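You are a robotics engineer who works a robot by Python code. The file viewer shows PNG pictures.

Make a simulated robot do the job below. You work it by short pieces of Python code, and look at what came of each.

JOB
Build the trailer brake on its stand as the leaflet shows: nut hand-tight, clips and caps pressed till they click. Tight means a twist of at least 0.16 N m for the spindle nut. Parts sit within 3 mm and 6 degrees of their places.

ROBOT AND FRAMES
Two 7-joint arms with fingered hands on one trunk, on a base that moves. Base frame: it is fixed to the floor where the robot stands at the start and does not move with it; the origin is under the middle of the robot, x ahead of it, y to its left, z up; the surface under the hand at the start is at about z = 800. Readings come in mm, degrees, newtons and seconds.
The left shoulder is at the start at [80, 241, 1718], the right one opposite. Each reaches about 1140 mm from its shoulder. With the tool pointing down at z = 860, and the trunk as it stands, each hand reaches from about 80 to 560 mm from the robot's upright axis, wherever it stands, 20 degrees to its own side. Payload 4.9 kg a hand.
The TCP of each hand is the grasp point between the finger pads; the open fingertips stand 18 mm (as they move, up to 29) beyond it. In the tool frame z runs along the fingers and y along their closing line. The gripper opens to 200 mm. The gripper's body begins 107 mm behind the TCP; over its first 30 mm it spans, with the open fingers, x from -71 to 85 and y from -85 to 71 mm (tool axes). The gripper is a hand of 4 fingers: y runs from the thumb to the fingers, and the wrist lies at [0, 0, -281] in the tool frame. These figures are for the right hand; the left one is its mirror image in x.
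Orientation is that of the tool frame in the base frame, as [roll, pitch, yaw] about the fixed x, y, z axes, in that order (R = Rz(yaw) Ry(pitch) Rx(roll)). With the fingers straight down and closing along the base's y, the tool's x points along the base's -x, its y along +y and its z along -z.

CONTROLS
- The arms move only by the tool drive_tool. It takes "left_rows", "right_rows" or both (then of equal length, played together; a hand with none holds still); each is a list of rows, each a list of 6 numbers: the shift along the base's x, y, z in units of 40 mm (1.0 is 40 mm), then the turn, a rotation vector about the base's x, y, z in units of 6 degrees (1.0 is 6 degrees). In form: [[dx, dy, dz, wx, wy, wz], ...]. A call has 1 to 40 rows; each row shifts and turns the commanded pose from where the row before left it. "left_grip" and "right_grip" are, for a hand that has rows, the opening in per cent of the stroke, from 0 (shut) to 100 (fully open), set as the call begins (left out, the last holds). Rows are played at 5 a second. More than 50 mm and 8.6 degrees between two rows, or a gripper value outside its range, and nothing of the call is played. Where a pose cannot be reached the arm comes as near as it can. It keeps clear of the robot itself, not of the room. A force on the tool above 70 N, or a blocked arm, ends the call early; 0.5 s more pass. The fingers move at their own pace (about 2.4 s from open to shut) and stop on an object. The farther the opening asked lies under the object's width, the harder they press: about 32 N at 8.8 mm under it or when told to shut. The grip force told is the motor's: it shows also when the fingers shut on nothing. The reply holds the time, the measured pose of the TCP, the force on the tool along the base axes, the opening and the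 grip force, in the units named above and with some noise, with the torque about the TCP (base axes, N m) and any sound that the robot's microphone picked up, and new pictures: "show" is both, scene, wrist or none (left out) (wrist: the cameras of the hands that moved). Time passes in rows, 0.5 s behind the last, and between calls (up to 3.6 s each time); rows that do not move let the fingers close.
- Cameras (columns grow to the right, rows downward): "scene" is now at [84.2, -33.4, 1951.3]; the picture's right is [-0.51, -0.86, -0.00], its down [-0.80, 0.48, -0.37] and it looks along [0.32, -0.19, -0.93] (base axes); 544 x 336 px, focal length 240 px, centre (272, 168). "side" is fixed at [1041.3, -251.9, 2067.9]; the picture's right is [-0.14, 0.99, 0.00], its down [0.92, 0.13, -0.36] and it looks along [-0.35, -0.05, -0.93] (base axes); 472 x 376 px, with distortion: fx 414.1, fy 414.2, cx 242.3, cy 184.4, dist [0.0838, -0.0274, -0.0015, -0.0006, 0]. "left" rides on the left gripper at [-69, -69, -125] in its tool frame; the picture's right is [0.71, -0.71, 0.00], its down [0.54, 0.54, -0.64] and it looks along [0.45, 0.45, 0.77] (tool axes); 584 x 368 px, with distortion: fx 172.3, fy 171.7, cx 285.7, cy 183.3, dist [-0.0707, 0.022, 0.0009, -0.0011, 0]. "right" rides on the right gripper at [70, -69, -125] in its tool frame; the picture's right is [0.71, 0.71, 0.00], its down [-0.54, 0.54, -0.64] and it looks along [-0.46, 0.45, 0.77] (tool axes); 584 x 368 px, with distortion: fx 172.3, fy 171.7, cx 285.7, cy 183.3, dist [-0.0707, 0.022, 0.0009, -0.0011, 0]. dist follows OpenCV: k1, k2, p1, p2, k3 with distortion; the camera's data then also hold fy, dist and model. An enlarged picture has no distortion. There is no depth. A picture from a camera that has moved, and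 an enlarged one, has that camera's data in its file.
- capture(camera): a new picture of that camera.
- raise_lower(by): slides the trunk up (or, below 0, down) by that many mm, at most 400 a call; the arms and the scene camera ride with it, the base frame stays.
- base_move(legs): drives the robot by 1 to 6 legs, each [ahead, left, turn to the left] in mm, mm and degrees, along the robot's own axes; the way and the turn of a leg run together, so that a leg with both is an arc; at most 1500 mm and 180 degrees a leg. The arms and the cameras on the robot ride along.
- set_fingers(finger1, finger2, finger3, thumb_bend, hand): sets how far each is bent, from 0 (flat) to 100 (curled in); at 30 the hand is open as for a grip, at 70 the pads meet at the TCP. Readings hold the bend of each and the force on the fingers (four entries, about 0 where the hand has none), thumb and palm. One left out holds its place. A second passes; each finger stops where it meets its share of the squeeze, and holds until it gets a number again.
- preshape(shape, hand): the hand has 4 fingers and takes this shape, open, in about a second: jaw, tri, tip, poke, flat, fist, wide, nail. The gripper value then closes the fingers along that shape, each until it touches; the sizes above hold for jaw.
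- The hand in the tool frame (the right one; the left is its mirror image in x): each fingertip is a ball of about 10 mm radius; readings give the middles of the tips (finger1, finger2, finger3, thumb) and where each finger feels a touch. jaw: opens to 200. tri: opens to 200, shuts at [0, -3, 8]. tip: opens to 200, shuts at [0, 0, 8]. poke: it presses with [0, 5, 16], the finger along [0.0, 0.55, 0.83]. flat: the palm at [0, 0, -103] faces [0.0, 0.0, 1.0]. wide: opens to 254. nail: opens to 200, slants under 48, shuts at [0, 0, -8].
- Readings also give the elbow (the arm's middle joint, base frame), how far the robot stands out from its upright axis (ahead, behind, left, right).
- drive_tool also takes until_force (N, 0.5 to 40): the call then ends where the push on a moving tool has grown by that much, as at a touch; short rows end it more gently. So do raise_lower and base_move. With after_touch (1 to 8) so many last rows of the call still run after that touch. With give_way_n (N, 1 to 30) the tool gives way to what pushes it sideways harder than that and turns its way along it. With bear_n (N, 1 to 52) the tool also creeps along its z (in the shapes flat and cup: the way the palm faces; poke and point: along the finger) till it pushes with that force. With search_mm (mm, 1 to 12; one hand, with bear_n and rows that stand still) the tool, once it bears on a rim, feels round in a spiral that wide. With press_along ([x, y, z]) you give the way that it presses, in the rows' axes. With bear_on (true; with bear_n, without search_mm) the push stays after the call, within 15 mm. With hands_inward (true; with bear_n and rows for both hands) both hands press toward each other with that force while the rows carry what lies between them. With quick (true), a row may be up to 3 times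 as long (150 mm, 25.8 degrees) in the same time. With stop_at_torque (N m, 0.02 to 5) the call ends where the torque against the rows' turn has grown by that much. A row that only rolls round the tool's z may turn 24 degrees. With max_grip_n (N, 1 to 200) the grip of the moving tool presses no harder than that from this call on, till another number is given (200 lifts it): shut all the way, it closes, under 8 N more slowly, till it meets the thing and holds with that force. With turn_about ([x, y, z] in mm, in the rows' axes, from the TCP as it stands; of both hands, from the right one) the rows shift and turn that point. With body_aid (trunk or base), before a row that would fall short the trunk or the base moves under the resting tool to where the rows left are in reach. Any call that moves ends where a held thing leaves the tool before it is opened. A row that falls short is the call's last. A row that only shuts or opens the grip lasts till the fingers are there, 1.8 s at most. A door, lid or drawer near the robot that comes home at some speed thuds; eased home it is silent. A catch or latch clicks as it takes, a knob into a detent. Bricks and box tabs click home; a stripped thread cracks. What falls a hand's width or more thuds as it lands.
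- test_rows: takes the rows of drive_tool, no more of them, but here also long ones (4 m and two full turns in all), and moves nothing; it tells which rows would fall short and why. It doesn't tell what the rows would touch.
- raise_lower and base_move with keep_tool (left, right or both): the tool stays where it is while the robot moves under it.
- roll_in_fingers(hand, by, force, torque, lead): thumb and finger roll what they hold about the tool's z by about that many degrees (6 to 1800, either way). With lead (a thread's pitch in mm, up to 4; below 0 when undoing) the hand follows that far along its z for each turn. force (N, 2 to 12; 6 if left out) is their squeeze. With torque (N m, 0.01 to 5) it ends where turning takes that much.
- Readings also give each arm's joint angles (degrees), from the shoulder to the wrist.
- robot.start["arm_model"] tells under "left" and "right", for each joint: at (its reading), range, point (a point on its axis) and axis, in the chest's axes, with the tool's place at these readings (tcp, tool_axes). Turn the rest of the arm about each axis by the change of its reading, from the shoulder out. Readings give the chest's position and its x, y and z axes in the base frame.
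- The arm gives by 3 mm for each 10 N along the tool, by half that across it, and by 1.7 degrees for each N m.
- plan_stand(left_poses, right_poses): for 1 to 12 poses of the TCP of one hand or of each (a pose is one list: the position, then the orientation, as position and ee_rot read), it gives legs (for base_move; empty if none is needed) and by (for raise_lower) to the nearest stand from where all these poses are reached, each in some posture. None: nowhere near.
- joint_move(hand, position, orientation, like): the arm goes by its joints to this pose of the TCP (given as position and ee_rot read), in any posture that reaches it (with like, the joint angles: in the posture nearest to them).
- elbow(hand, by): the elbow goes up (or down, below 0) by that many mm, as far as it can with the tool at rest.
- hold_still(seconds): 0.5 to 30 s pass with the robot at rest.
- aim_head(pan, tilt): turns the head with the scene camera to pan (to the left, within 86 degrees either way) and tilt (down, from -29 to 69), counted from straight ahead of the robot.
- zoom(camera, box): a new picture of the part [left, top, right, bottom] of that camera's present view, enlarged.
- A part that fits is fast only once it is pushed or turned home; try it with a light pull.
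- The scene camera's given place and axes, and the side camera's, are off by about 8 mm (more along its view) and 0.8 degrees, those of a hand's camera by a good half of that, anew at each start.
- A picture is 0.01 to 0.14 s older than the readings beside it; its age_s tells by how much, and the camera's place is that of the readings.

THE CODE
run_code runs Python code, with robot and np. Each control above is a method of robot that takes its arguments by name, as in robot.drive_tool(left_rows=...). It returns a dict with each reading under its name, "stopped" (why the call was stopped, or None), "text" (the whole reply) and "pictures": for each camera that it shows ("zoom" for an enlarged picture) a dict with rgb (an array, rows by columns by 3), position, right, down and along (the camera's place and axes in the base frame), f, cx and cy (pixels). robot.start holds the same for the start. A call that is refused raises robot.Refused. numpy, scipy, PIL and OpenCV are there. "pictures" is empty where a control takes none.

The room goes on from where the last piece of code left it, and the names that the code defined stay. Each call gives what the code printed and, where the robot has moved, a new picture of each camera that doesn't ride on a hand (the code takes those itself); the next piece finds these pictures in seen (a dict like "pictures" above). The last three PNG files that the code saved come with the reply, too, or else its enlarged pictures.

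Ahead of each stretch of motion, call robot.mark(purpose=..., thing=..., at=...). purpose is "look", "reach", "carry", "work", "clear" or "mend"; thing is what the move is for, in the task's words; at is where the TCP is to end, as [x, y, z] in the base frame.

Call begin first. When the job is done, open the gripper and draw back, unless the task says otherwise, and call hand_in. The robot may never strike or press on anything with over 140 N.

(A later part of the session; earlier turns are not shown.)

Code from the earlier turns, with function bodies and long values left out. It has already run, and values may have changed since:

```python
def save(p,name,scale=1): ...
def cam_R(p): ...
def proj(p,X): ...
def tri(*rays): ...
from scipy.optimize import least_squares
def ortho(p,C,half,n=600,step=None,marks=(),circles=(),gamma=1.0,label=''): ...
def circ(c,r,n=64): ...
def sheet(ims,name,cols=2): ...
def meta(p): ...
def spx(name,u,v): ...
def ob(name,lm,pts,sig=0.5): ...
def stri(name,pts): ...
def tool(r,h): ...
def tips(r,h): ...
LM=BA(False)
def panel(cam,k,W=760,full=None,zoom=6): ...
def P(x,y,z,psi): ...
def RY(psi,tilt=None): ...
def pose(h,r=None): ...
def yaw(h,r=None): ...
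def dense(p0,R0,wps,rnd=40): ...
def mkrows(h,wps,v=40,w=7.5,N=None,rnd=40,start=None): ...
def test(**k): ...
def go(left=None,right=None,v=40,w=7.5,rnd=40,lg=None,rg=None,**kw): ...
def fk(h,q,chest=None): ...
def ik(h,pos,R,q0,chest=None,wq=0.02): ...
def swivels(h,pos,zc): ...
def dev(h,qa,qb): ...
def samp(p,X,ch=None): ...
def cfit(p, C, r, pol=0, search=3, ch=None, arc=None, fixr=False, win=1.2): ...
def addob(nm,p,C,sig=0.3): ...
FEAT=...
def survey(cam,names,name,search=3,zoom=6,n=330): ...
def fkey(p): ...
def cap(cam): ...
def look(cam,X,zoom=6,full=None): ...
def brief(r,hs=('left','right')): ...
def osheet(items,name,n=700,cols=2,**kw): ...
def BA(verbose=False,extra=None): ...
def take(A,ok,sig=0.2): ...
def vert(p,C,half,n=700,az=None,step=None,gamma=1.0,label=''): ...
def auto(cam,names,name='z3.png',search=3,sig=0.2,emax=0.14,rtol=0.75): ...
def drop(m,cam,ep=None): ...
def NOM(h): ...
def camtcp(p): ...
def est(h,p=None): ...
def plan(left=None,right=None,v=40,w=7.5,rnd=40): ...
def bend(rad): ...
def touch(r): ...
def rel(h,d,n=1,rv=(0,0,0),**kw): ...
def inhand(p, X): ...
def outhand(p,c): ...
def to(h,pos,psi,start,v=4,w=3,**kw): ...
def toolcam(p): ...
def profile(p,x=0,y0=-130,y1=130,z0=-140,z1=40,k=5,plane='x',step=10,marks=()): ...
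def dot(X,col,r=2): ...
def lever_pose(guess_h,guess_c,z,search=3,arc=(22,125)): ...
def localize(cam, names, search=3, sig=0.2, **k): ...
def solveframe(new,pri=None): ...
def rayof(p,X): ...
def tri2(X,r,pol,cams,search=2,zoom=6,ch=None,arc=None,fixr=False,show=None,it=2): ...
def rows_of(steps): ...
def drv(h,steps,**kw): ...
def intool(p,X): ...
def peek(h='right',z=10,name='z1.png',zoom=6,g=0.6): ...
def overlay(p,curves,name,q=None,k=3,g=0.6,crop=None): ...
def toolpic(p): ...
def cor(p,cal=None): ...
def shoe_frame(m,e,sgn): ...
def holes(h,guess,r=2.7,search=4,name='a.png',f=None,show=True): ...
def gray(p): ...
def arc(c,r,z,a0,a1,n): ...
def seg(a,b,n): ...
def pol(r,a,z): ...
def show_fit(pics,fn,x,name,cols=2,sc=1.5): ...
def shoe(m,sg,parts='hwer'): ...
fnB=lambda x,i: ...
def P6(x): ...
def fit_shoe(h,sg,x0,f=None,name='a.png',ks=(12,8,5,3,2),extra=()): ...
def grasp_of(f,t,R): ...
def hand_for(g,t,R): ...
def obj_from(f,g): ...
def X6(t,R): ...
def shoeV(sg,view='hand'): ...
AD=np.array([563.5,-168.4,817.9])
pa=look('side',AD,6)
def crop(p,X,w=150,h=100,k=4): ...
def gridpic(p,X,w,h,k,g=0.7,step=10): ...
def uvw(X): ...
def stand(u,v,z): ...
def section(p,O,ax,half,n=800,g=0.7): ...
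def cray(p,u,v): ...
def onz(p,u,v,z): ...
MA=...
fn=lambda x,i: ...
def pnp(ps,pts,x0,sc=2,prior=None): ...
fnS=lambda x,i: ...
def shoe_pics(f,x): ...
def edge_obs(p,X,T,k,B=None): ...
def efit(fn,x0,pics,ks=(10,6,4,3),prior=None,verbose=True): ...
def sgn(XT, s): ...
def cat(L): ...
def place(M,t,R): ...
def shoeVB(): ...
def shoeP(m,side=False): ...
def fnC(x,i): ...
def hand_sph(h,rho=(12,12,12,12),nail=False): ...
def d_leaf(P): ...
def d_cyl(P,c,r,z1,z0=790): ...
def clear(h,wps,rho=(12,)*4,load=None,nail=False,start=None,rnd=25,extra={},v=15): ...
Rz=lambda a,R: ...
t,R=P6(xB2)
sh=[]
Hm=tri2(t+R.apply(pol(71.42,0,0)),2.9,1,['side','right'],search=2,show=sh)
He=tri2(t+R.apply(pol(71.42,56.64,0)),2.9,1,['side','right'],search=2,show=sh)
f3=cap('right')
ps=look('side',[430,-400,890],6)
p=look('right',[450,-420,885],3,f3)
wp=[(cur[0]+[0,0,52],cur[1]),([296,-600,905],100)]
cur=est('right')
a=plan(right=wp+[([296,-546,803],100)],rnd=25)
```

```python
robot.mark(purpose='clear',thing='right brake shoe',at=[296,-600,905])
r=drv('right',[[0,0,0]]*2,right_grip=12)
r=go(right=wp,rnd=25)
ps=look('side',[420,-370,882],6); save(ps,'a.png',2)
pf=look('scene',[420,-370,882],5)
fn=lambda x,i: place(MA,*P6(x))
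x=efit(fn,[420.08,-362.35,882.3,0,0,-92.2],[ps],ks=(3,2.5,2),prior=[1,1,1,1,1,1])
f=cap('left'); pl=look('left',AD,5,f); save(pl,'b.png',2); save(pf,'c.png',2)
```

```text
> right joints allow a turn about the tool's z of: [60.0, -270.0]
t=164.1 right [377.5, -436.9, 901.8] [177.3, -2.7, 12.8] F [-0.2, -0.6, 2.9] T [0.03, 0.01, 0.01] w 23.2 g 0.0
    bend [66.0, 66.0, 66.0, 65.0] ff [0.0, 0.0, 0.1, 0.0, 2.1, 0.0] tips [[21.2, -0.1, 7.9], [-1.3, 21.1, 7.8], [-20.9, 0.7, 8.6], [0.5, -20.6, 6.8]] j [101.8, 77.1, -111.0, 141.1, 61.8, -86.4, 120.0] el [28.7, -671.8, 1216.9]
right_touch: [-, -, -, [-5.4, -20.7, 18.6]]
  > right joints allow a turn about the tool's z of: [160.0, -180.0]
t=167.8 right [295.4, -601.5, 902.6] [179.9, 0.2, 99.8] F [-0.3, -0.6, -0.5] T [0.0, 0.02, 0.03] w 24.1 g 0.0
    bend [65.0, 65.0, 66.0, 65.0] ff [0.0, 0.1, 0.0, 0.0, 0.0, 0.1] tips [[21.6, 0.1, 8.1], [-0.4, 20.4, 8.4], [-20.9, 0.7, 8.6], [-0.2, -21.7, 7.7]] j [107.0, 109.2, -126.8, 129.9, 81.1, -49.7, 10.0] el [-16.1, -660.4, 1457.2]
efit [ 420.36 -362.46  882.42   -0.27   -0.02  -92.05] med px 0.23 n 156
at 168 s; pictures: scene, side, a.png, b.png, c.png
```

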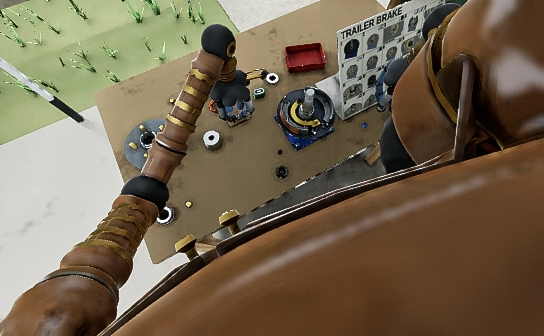

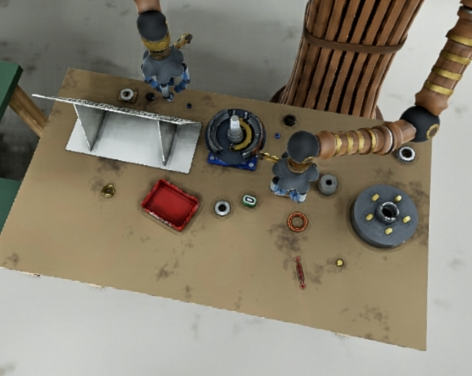

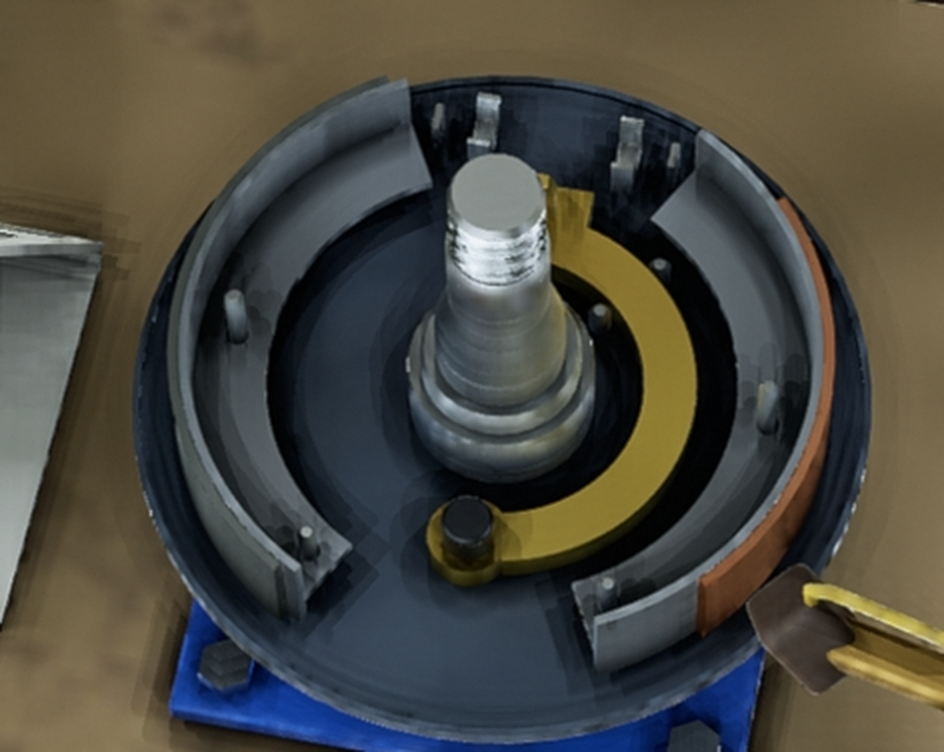

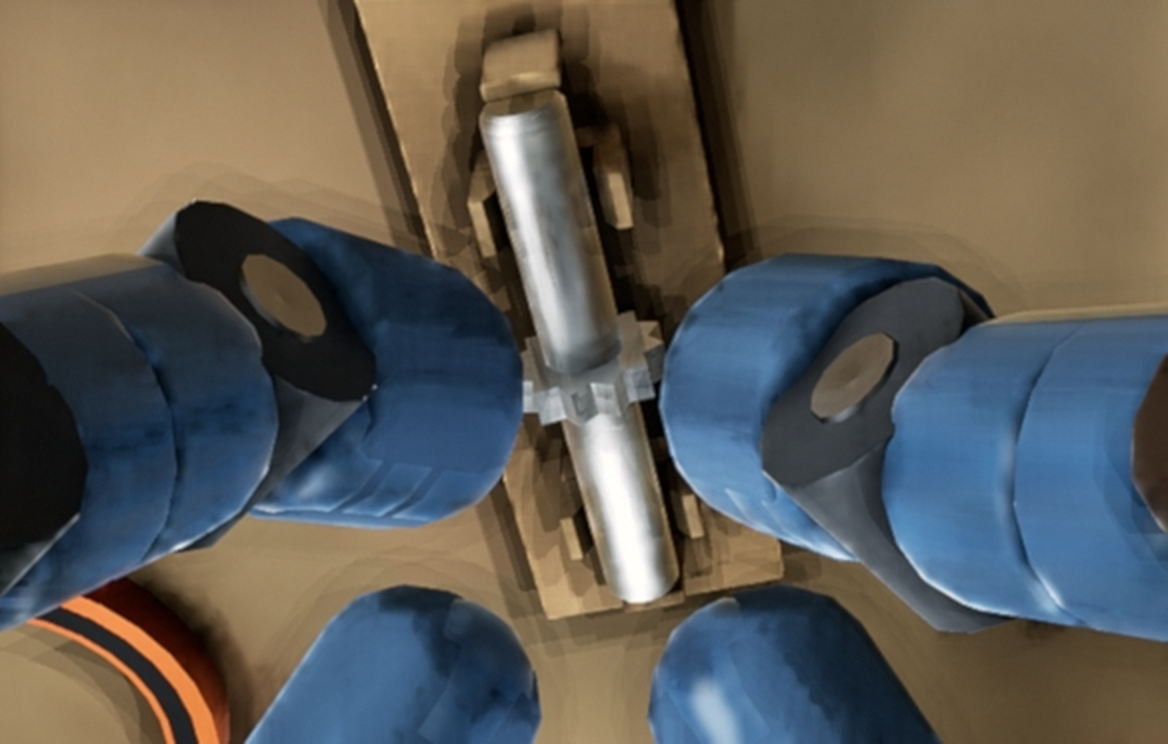

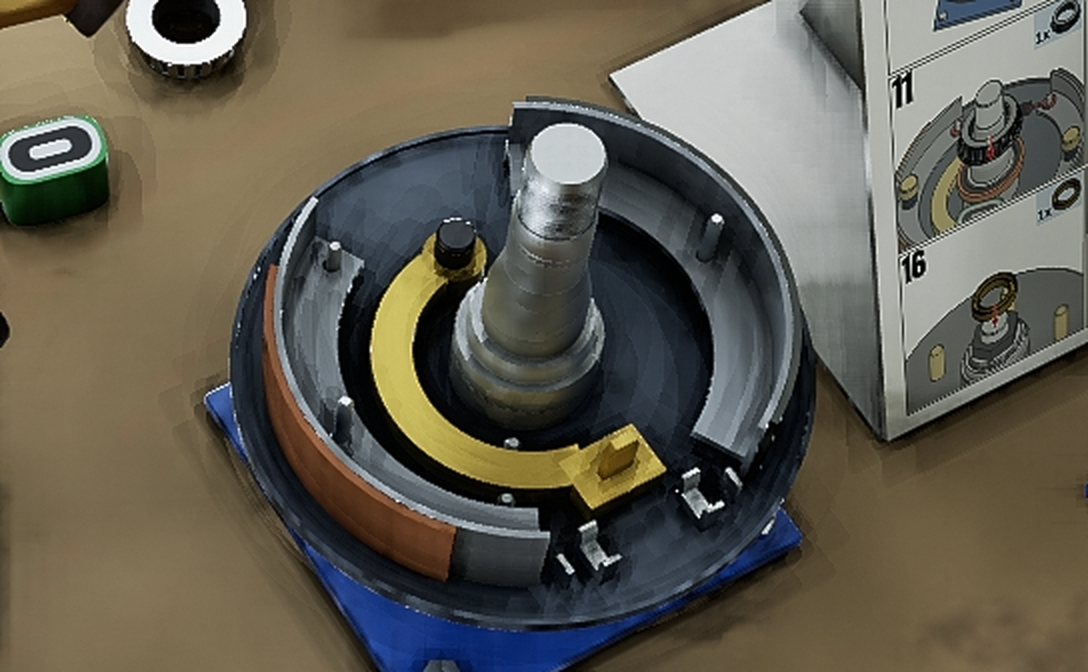

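```python
def cylsil(p,c,a,r,s0,s1,n):
    o=cor(p)['position']; d=c-o; d=d-a*(d@a); D=np.linalg.norm(d); d/=D; m=np.cross(a,d); k=r/D; L=[]
    for sg in (1,-1):
        off=r*(sg*m*np.sqrt(1-k*k)-d*k); s=np.linspace(s0,s1,n)[:,None]; L.append((c+off+s*a,np.tile(a,(n,1)),0*np.tile(a,(n,1))))
    return cat(L)
def circ3(c,a,r,a0,a1,n):
    e1=np.cross(a,[0,0,1.]); e1/=np.linalg.norm(e1); e2=np.cross(e1,a); t=np.radians(np.linspace(a0,a1,n))[:,None]
    return c+r*(e1*np.cos(t)+e2*np.sin(t)),-e1*np.sin(t)+e2*np.cos(t)
def adjM(x,p):
    c=np.array(x[:3]); a=np.array([np.cos(np.radians(x[3]))*np.cos(np.radians(x[4])),np.sin(np.radians(x[3]))*np.cos(np.radians(x[4])),np.sin(np.radians(x[4]))]); r=x[5]; Lh=x[6]
    return cat([cylsil(p,c,a,r,5,15,6),cylsil(p,c,a,r,-15,-5,6),cylsil(p,c,a,r,24.5,29,4),cylsil(p,c,a,r,-29,-24.5,4),circ3(c+a*Lh,a,r-0.2,30,150,9),circ3(c-a*Lh,a,r-0.2,30,150,9)])
pics=[pl,pa]; fnA=lambda x,i: adjM(x,pics[i])
X=tri(cray(pl,590/2,398/2),cray(pa,*proj(cor(pa),[564,-168.2,820])[0]))
print(X)
sheet([gridpic(pl,AD,150,170,3,g=1,step=20)],'a.png',1)
gridpic(pa,AD,100,60,6,g=1).save('b.png')
show_fit(pics,fnA,[564,-168.3,816,87.7,0,4.5,31],'c.png',cols=1,sc=2)
```

```text
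(array([ 563.49, -167.67,  820.19]), [0.7617173676834965, 0.761717367683349])
at 168 s; pictures: a.png, b.png, c.png
```

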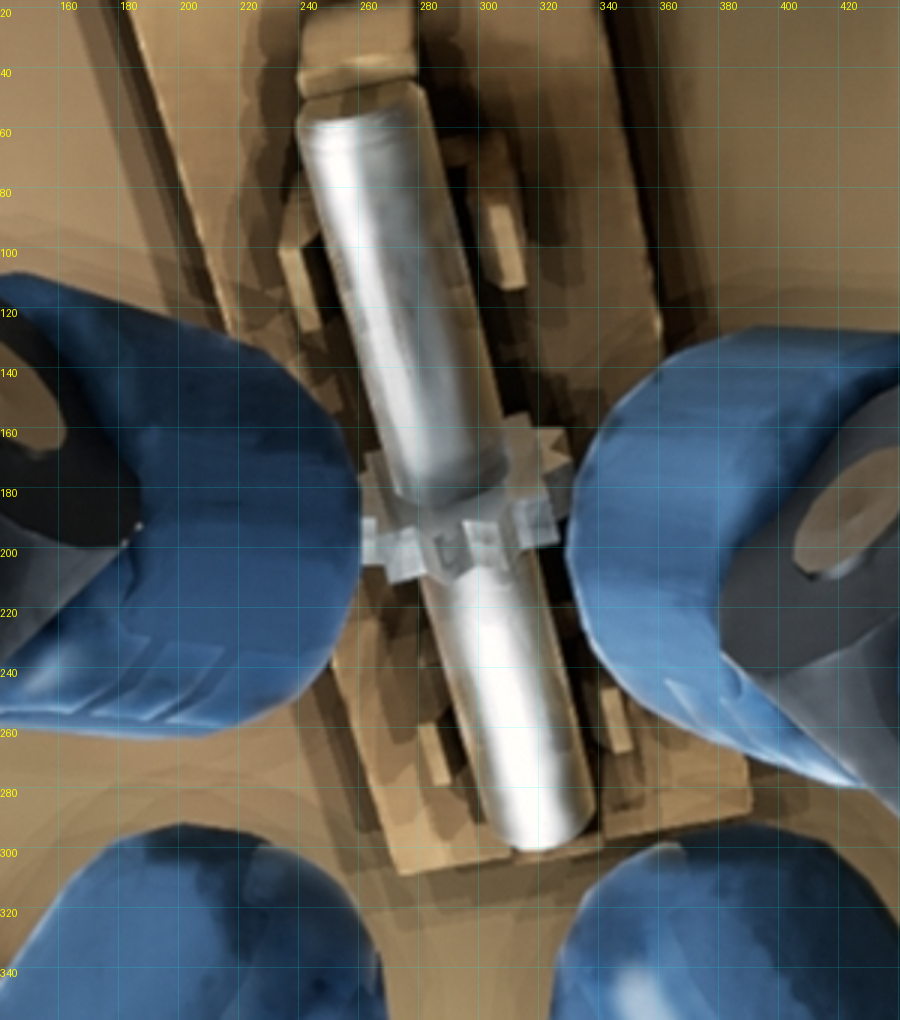

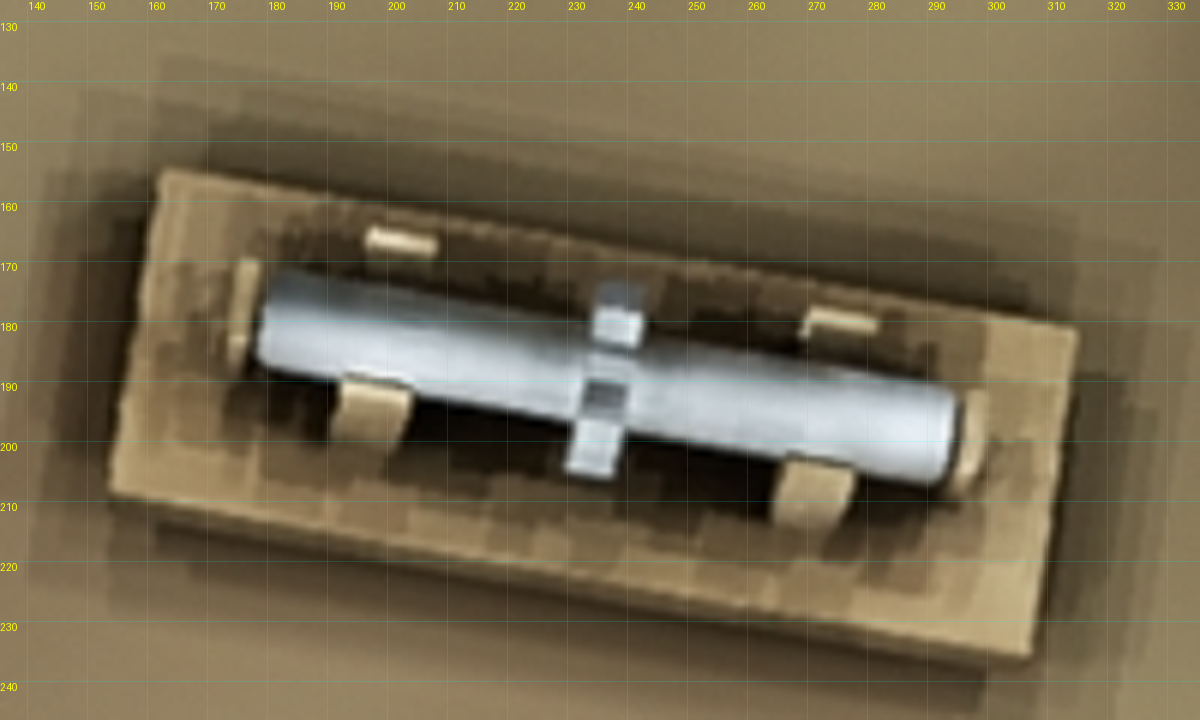

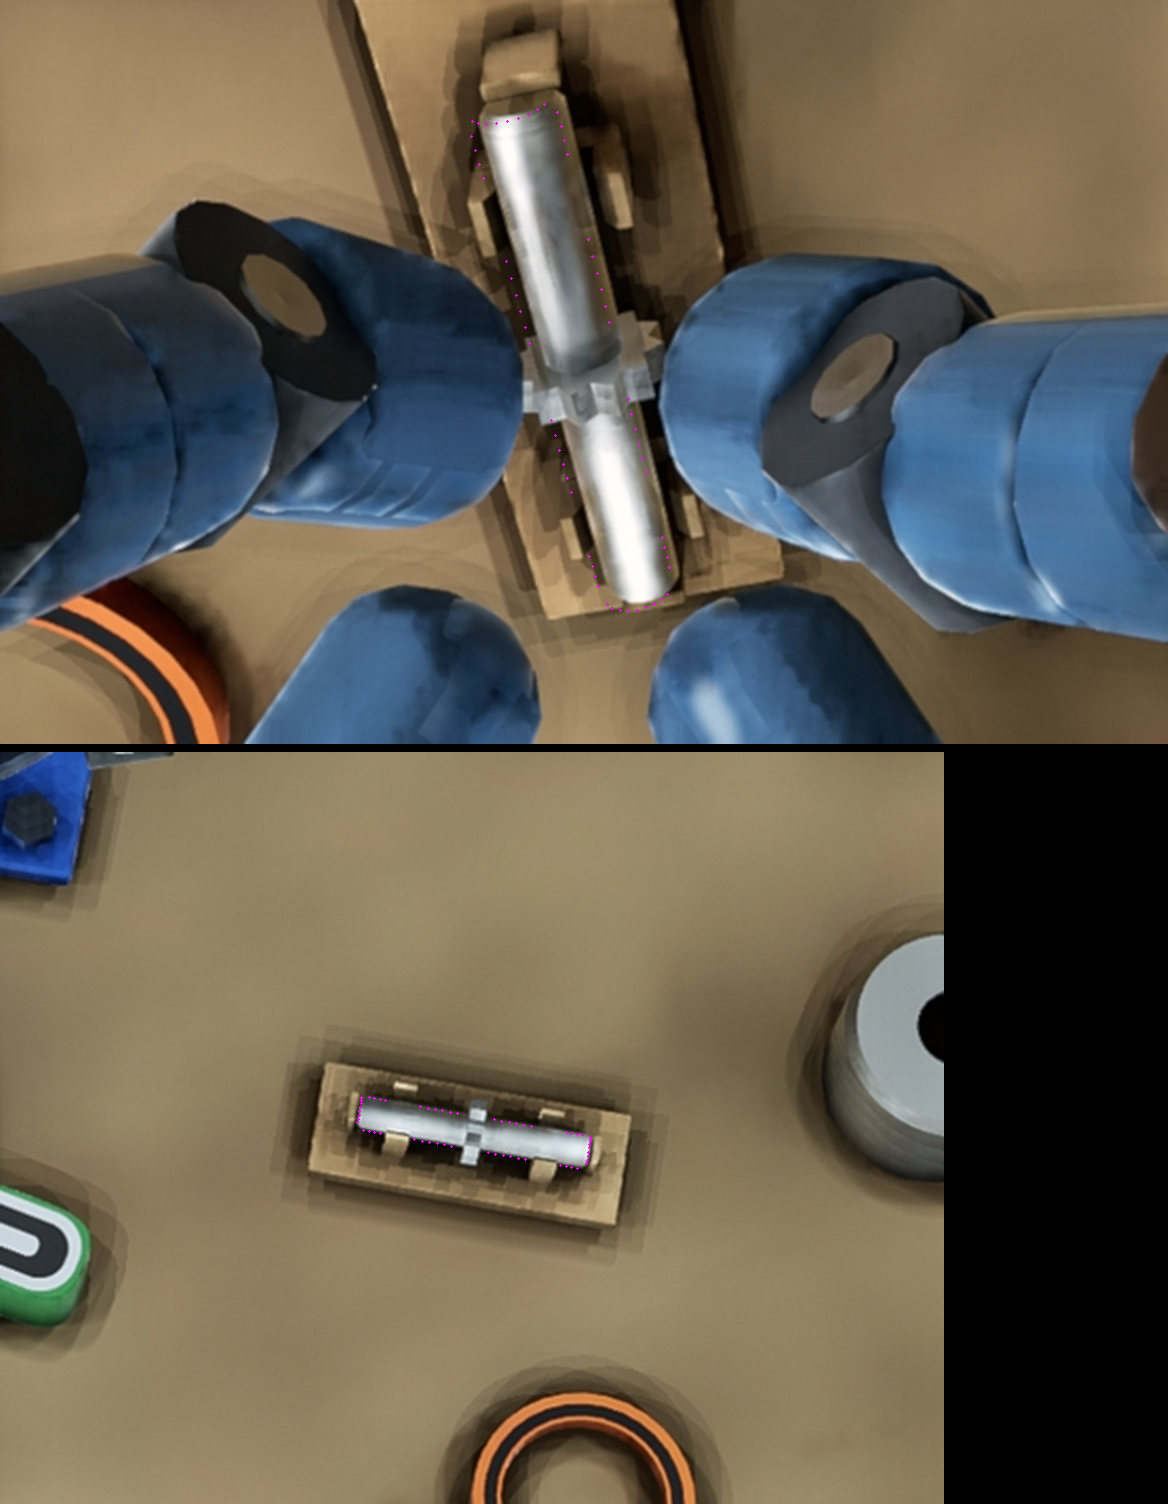

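```python
ims=localize('left',['gcap','seal','hub','obear','spr_eye1','magnet'] if False else [n for n in ['gcap','obear','spr_eye1'] if n in FEAT])
for n,a,b in (('n+',(241.3,114),(197.5,192)),('n-',(310,100),(202.5,166.8)),('f+',(286.3,269),(272,204)),('f-',(346.7,257.3),(275.5,180)),('base+',(273.3,309.5),(307,235.5)),('base-',(391.7,288),(315,181.3))):
    X,e=tri(cray(pl,*a),cray(pa,*b)); print(n,X,np.round(e,2))
xa=efit(fnA,[563.3,-168.6,816,87.7,0,4.5,31],pics,ks=(4,3,2),prior=[2,2,2,2,0.1,0.3,0.5]); show_fit(pics[:1],fnA,xa,'c.png',cols=1,sc=2)
print(camtcp(f)[0],FEAT.keys()); save(f,'a.png',2)
```

```text
left gcap [-0.96 -1.21] r 10.47 e 0.10 ok
left spr_eye1 [ 1.72 -3.01] r 2.17 e 0.25 --
frame ('left', 73) [-0.7   0.69  0.02 -0.03 -0.03  0.02] res 0.1316709325877774
n+ [ 569.56 -188.69  820.09] [0.23 0.23]
n- [ 555.04 -187.84  820.28] [0.02 0.02]
f+ [ 570.83 -148.8   820.5 ] [0.09 0.09]
f- [ 556.59 -148.18  819.99] [0.1 0.1]
base+ [ 580.6  -127.17  806.  ] [0.15 0.15]
base- [ 548.91 -125.85  805.76] [0.12 0.12]
efit [ 563.8  -168.55  816.38   87.58   -0.72    4.52   30.94] med px 0.21 n 123
[ 564.24 -165.36  856.99] dict_keys(['sp_top', 'lever_hole', 'gcap', 'gold1', 'gold2', 'obear', 'shoeA_mid', 'shoeA_end', 'shoeB_mid', 'shoeB_end', 'washer', 'piv_top', 'spr_eye1', 'lever2', 'spr_eye2', 'FL_top', 'FR_top', 'HL_top', 'HR_top', 's1_top', 's2_top', 'clip'])
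at 168 s; pictures: c.png, a.png
```

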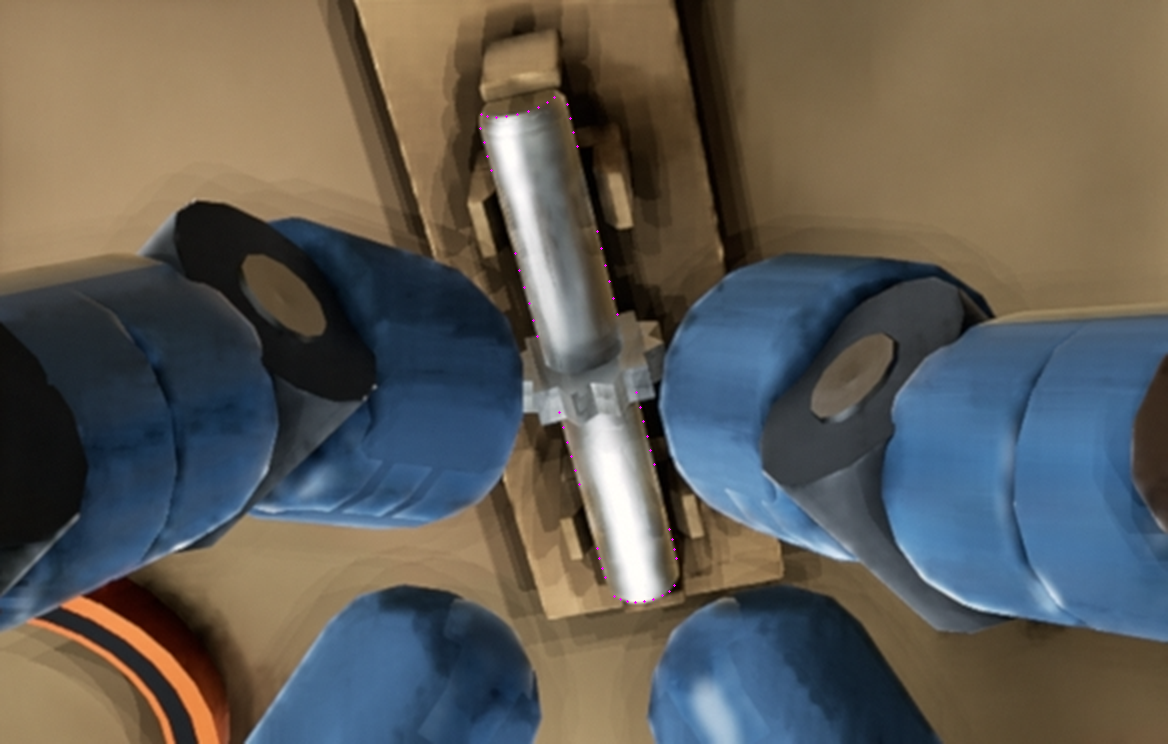

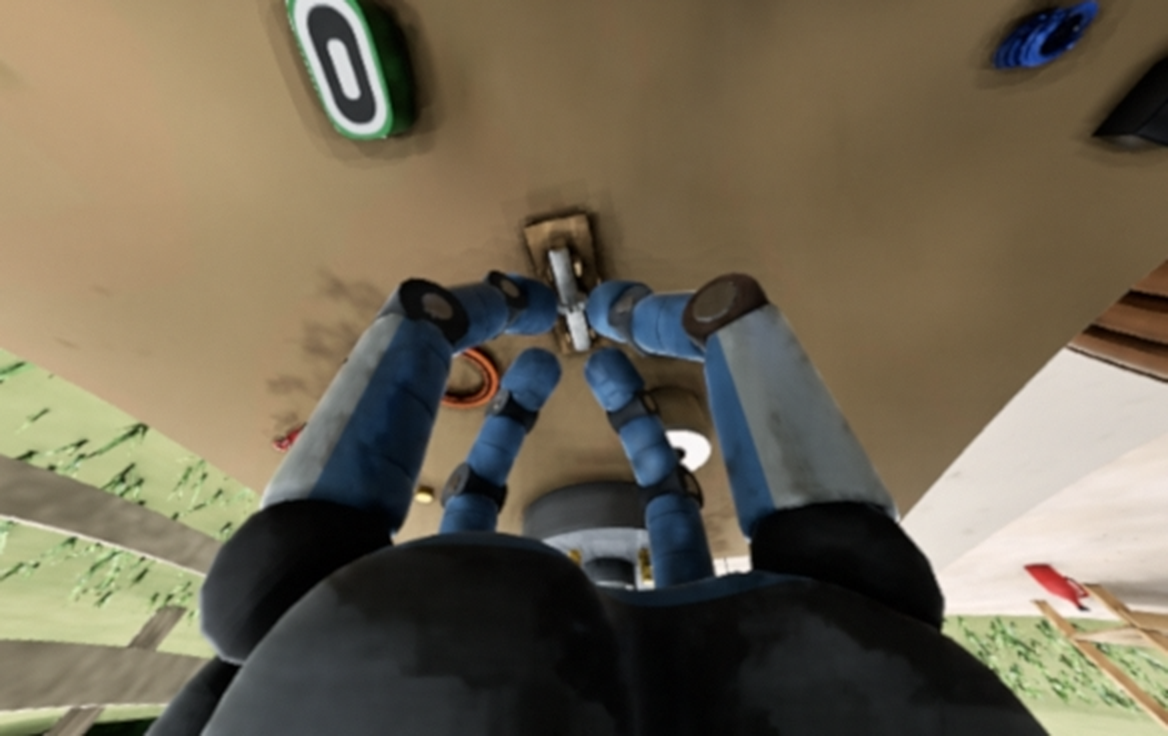

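```python
def sf(h,a,b,c,d):
    r=brief(robot.set_fingers(finger1=a,finger2=b,finger3=c,thumb_bend=d,hand=h),[h]); touch(r); return r
robot.mark(purpose='reach',thing='adjuster',at=[563.8,-168.5,825.5])
r=sf('left',52,64.5,52,64.5)
st=camtcp(f)
r=to('left',[[563.8,-168.55,842],[563.8,-168.55,825.6]],120.3,st,v=6,until_force=3,max_grip_n=8)
f=cap('left'); print(camtcp(f)[0]); pl2=look('left',AD,5,f); show_fit([pl2],lambda x,i:adjM(x,pl2),xa,'a.png',cols=1,sc=2)
```

```text
t=169.1 left [564.4, -166.0, 857.0] [180.0, -0.1, 119.8] F [-0.1, -0.7, -0.2] T [-0.01, 0.0, 0.0] w 43.5 g 0.0
    bend [53.0, 64.0, 53.0, 64.0] ff [0.0, 0.0, 0.1, 0.0, 0.1, 0.0] tips [[-51.3, -0.7, 7.3], [0.1, 24.3, 7.9], [52.4, -0.3, 7.8], [-0.4, -25.0, 8.2]] j [-7.6, 37.5, -48.1, 91.5, 30.0, -115.3, 92.8] el [369.4, 170.3, 994.2]
  > left joints allow a turn about the tool's z of: [290.0, -90.0]
t=171.1 left [563.4, -169.4, 826.4] [-179.9, -0.2, 120.3] F [1.0, 0.0, 0.7] T [0.03, 0.0, 0.0] w 45.2 g 0.0
    bend [52.0, 64.0, 52.0, 64.0] ff [0.0, 0.1, 0.0, 0.1, 0.0, 0.0] tips [[-54.8, 0.6, 7.9], [0.1, 24.3, 7.9], [55.0, 0.6, 8.1], [-0.4, -25.0, 8.2]] j [-7.9, 36.0, -48.6, 89.0, 28.3, -112.1, 92.2] el [359.6, 171.1, 988.2]
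[ 562.38 -168.63  825.91]
at 171 s; pictures: scene, side, a.png
```

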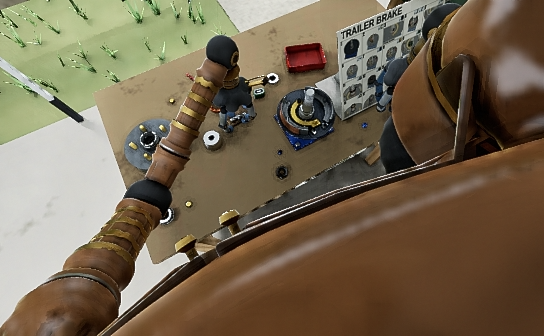

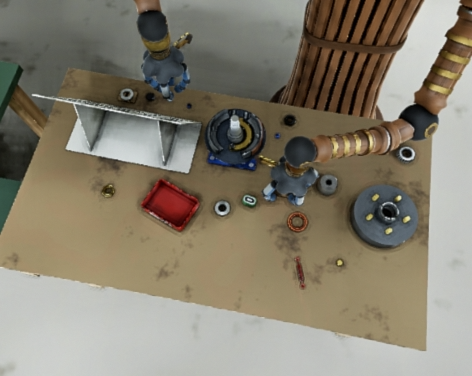

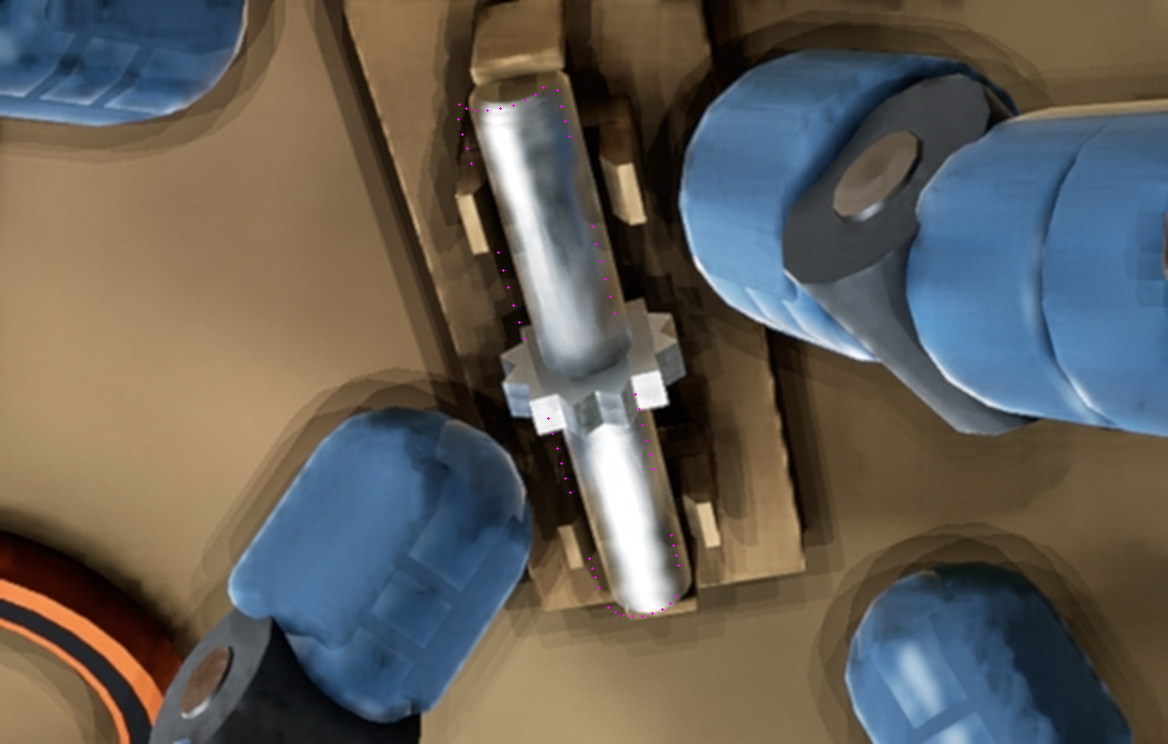

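```python
r=sf('left',52,68.5,52,68.5)
f=cap('left'); print(camtcp(f)[0]); pl2=look('left',AD,5,f); show_fit([pl2],lambda x,i:adjM(x,pl2),xa,'a.png',cols=1,sc=2)
```

```text
t=172.3 left [563.4, -169.6, 826.6] [-179.9, -0.2, 120.3] F [-0.2, -1.2, -0.1] T [0.01, 0.01, -0.03] w 42.1 g 0.4
    bend [52.0, 66.0, 52.0, 67.0] ff [0.0, 0.0, 0.1, 0.0, 0.7, 0.0] tips [[-54.8, 0.6, 7.9], [-0.1, 18.9, 8.1], [55.0, 0.6, 8.1], [0.7, -16.1, 8.0]] j [-7.8, 36.0, -48.6, 89.1, 28.3, -112.1, 92.2] el [359.6, 171.1, 988.2]
left_touch: [-, -, -, [1.8, -7.0, 9.0]]
[ 562.37 -168.81  826.17]
at 172 s; pictures: scene, side, a.png
```

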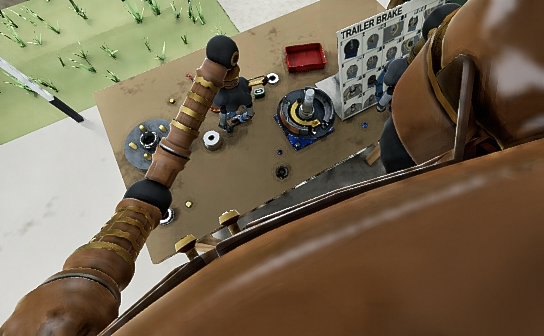

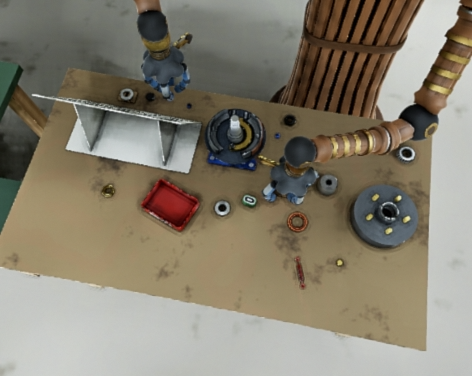

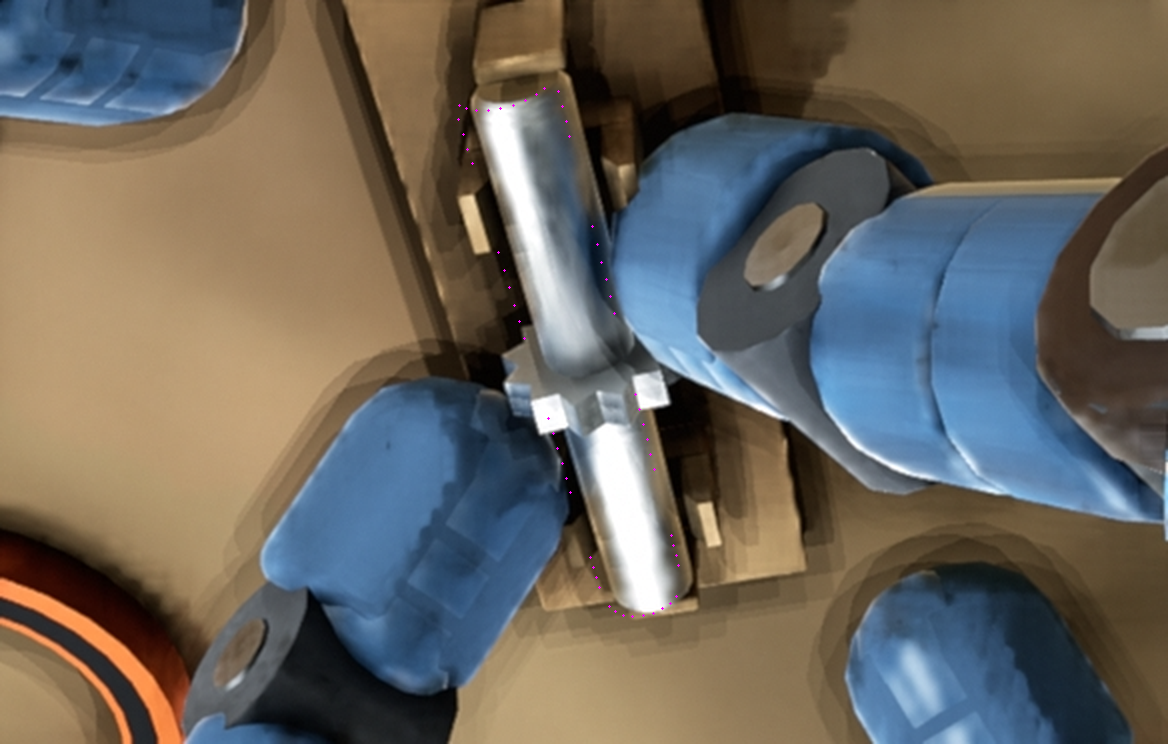

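```python
r=brief(robot.hold_still(seconds=0.5),['left']); touch(r)
f=cap('left'); pl2=look('left',AD,5,f); show_fit([pl2],lambda x,i:adjM(x,pl2),xa,'a.png',cols=1,sc=2)
```

```text
t=172.8 left [563.1, -169.6, 826.5] [180.0, -0.2, 120.3] F [-2.2, -1.3, 2.5] T [0.01, 0.1, 0.03] w 41.9 g 2.2
    bend [52.0, 67.0, 52.0, 68.0] ff [0.0, 1.1, 0.0, 0.0, 3.3, 0.1] tips [[-54.8, 0.6, 7.9], [-0.2, 16.5, 8.6], [55.0, 0.6, 8.1], [0.5, -14.5, 9.3]] j [-7.8, 36.0, -48.6, 89.1, 28.3, -112.1, 92.2] el [359.6, 171.1, 988.2]
left_touch: [-, [-0.9, 8.9, 9.1], -, [2.1, -6.4, 9.1]]
at 173 s; pictures: scene, side, a.png
```

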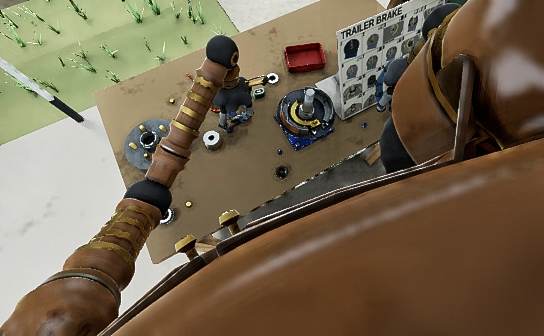

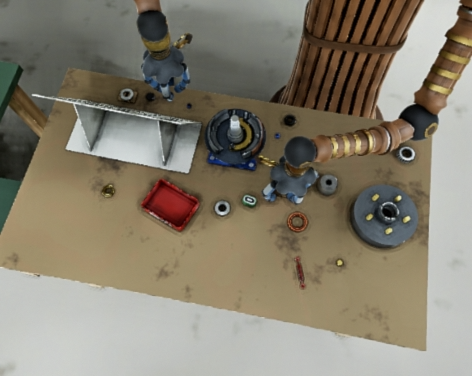

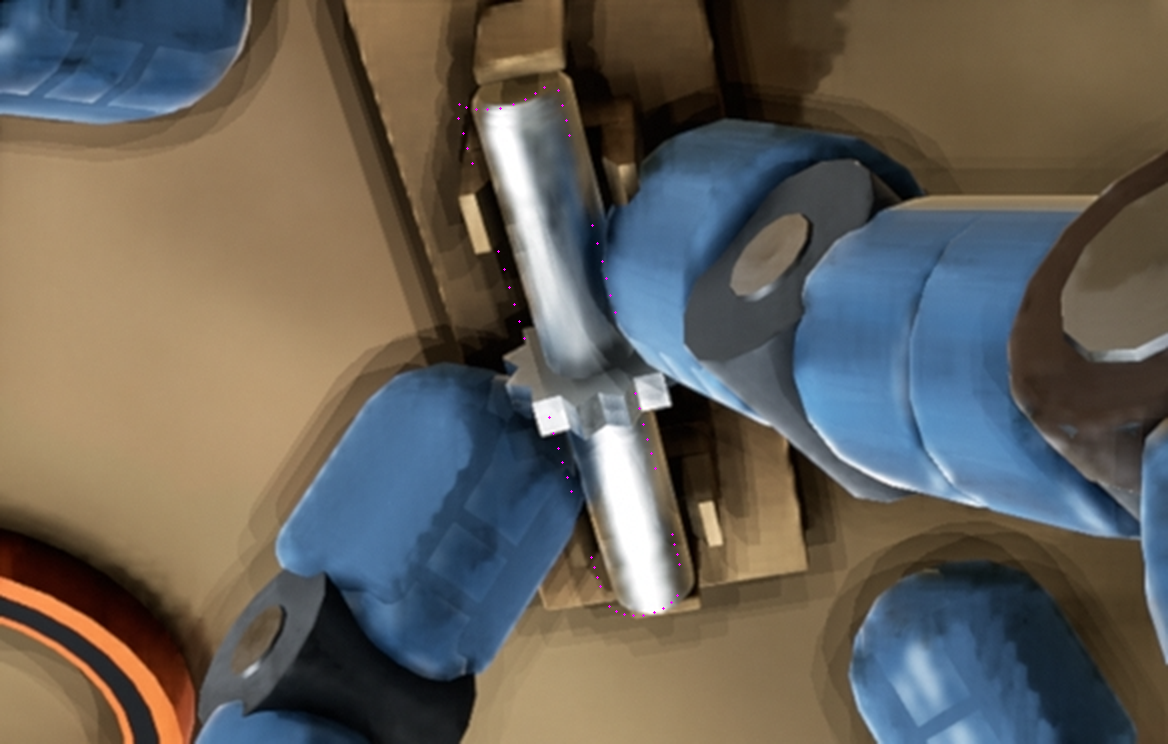

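```python
r=sf('left',52,71,52,70)
robot.mark(purpose='carry',thing='adjuster',at=[343,-359,896])
r=drv('left',[[0,0,1],[0,0,2],[0,0,3],[0,0,4],[0,0,6],[0,0,8],[0,0,6]])
f=cap('left'); th,Rh=camtcp(f); print(th); pl2=look('left',th+[0,0,-9],5,f); x0=np.r_[th+[0,0,-9],87.6,0,4.5,31]; show_fit([pl2],lambda x,i:adjM(x,pl2),x0,'a.png',cols=1,sc=2)
```

```text
t=173.7 left [562.8, -169.5, 829.6] [180.0, -0.1, 120.4] F [-2.5, -2.1, 3.5] T [-0.02, 0.02, 0.04] w 41.7 g 3.5
    bend [52.0, 66.0, 52.0, 70.0] ff [0.0, 1.8, 0.0, 0.1, 4.9, 0.0] tips [[-54.8, 0.6, 7.9], [0.2, 17.3, 10.0], [55.0, 0.6, 8.1], [0.8, -13.8, 9.7]] j [-7.8, 36.0, -48.5, 89.2, 28.4, -112.2, 92.2] el [359.6, 171.1, 988.2]
left_touch: [-, [-2.6, 9.0, 10.8], -, [2.2, -6.8, 10.0]]
  > left joints allow a turn about the tool's z of: [290.0, -80.0]
t=175.6 left [563.8, -169.3, 857.7] [180.0, -0.1, 120.4] F [-0.6, -0.5, 0.3] T [-0.04, 0.01, 0.01] w 40.4 g 4.0
    bend [52.0, 64.0, 52.0, 70.0] ff [0.1, 3.7, 0.1, 0.0, 4.1, 0.0] tips [[-54.8, 0.6, 7.9], [-1.1, 22.4, 11.9], [55.0, 0.6, 8.1], [0.4, -9.0, 7.9]] j [-8.5, 37.4, -47.1, 91.2, 29.4, -115.5, 93.1] el [367.9, 169.0, 996.2]
left_touch: [-, [-3.2, 13.5, 11.9], -, [-1.5, -2.0, 8.6]]
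[ 563.15 -168.77  858.13]
at 176 s; pictures: scene, side, a.png
```

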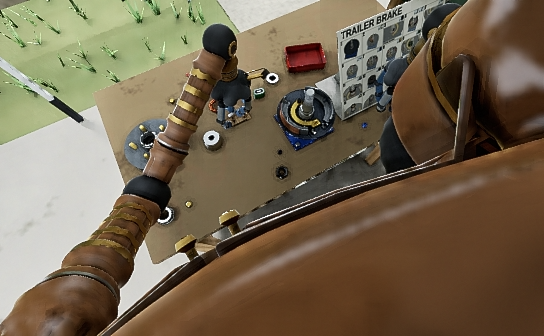

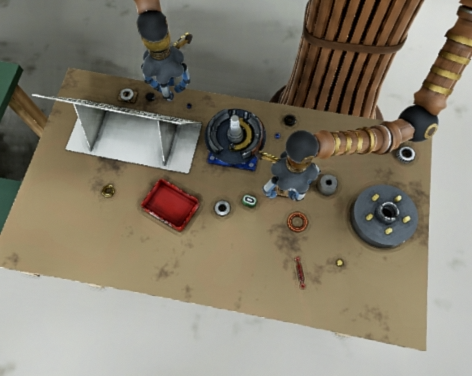

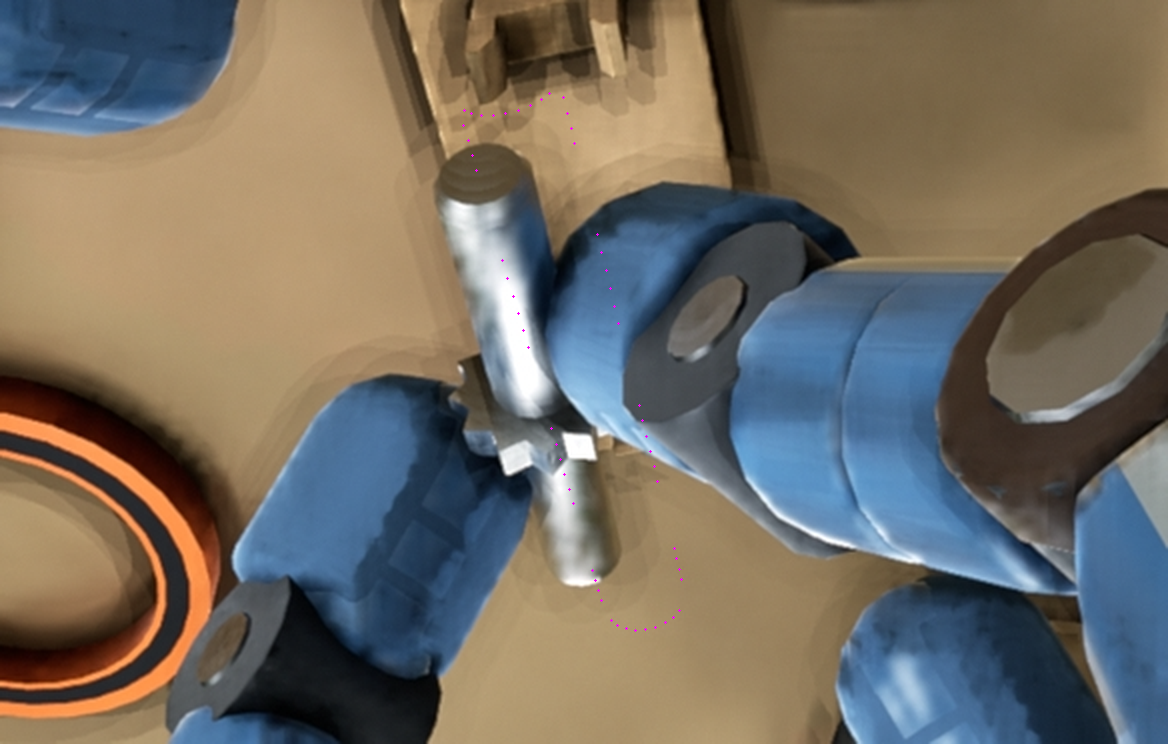

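```python
def adjM2(x,p):
    c=np.array(x[:3]); a=np.array([np.cos(np.radians(x[3]))*np.cos(np.radians(x[4])),np.sin(np.radians(x[3]))*np.cos(np.radians(x[4])),np.sin(np.radians(x[4]))]); r=4.5; Lh=31
    return cat([cylsil(p,c,a,r,17,29,8),cylsil(p,c,a,r,-30,-16,10),circ3(c+a*Lh,a,r-0.1,20,160,11),circ3(c-a*Lh,a,r-0.1,0,345,24)])
def axis_of(x): return np.array([np.cos(np.radians(x[3]))*np.cos(np.radians(x[4])),np.sin(np.radians(x[3]))*np.cos(np.radians(x[4])),np.sin(np.radians(x[4]))])
def adj_init(p,pts,x0):
    def f_(x):
        a=axis_of(x); return np.concatenate([proj(cor(p),x[:3]+a*s+[0,0,z])[0]-(np.array(u)/2-0.5) for s,z,u in pts]+[(x-x0)/np.array([10,10,3,10,30])])
    s=least_squares(f_,x0); print(s.x,np.round(s.fun,1)); return s.x
x1=adj_init(pl2,[(-31,0,(484,173)),(31,0,(584,555)),(-2,0,(527,390))],np.r_[th+[5,3,-11],87.6,-15])
xh=efit(lambda x,i:adjM2(x,pl2),x1,[pl2],ks=(6,4,3,2)); show_fit([pl2],lambda x,i:adjM2(x,pl2),xh,'a.png',cols=1,sc=2)
print(intool(pl2,xh[:3]))
ps=look('side',th,6); pf=look('scene',th,6)
show_fit([ps,pf],lambda x,i:adjM2(x,[ps,pf][i]),xh,'b.png',cols=1,sc=2)
```

```text
[ 568.06 -168.01  849.78   83.06  -16.92] [-1.7  1.3 -2.1  1.5  3.8 -2.9 -0.  -0.2  0.9 -0.5 -0.1]
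efit [ 571.06 -157.64  833.93   84.29  -11.4 ] med px 0.31 n 71
[ 5.56 12.43 24.23]
at 176 s; pictures: a.png, b.png
```

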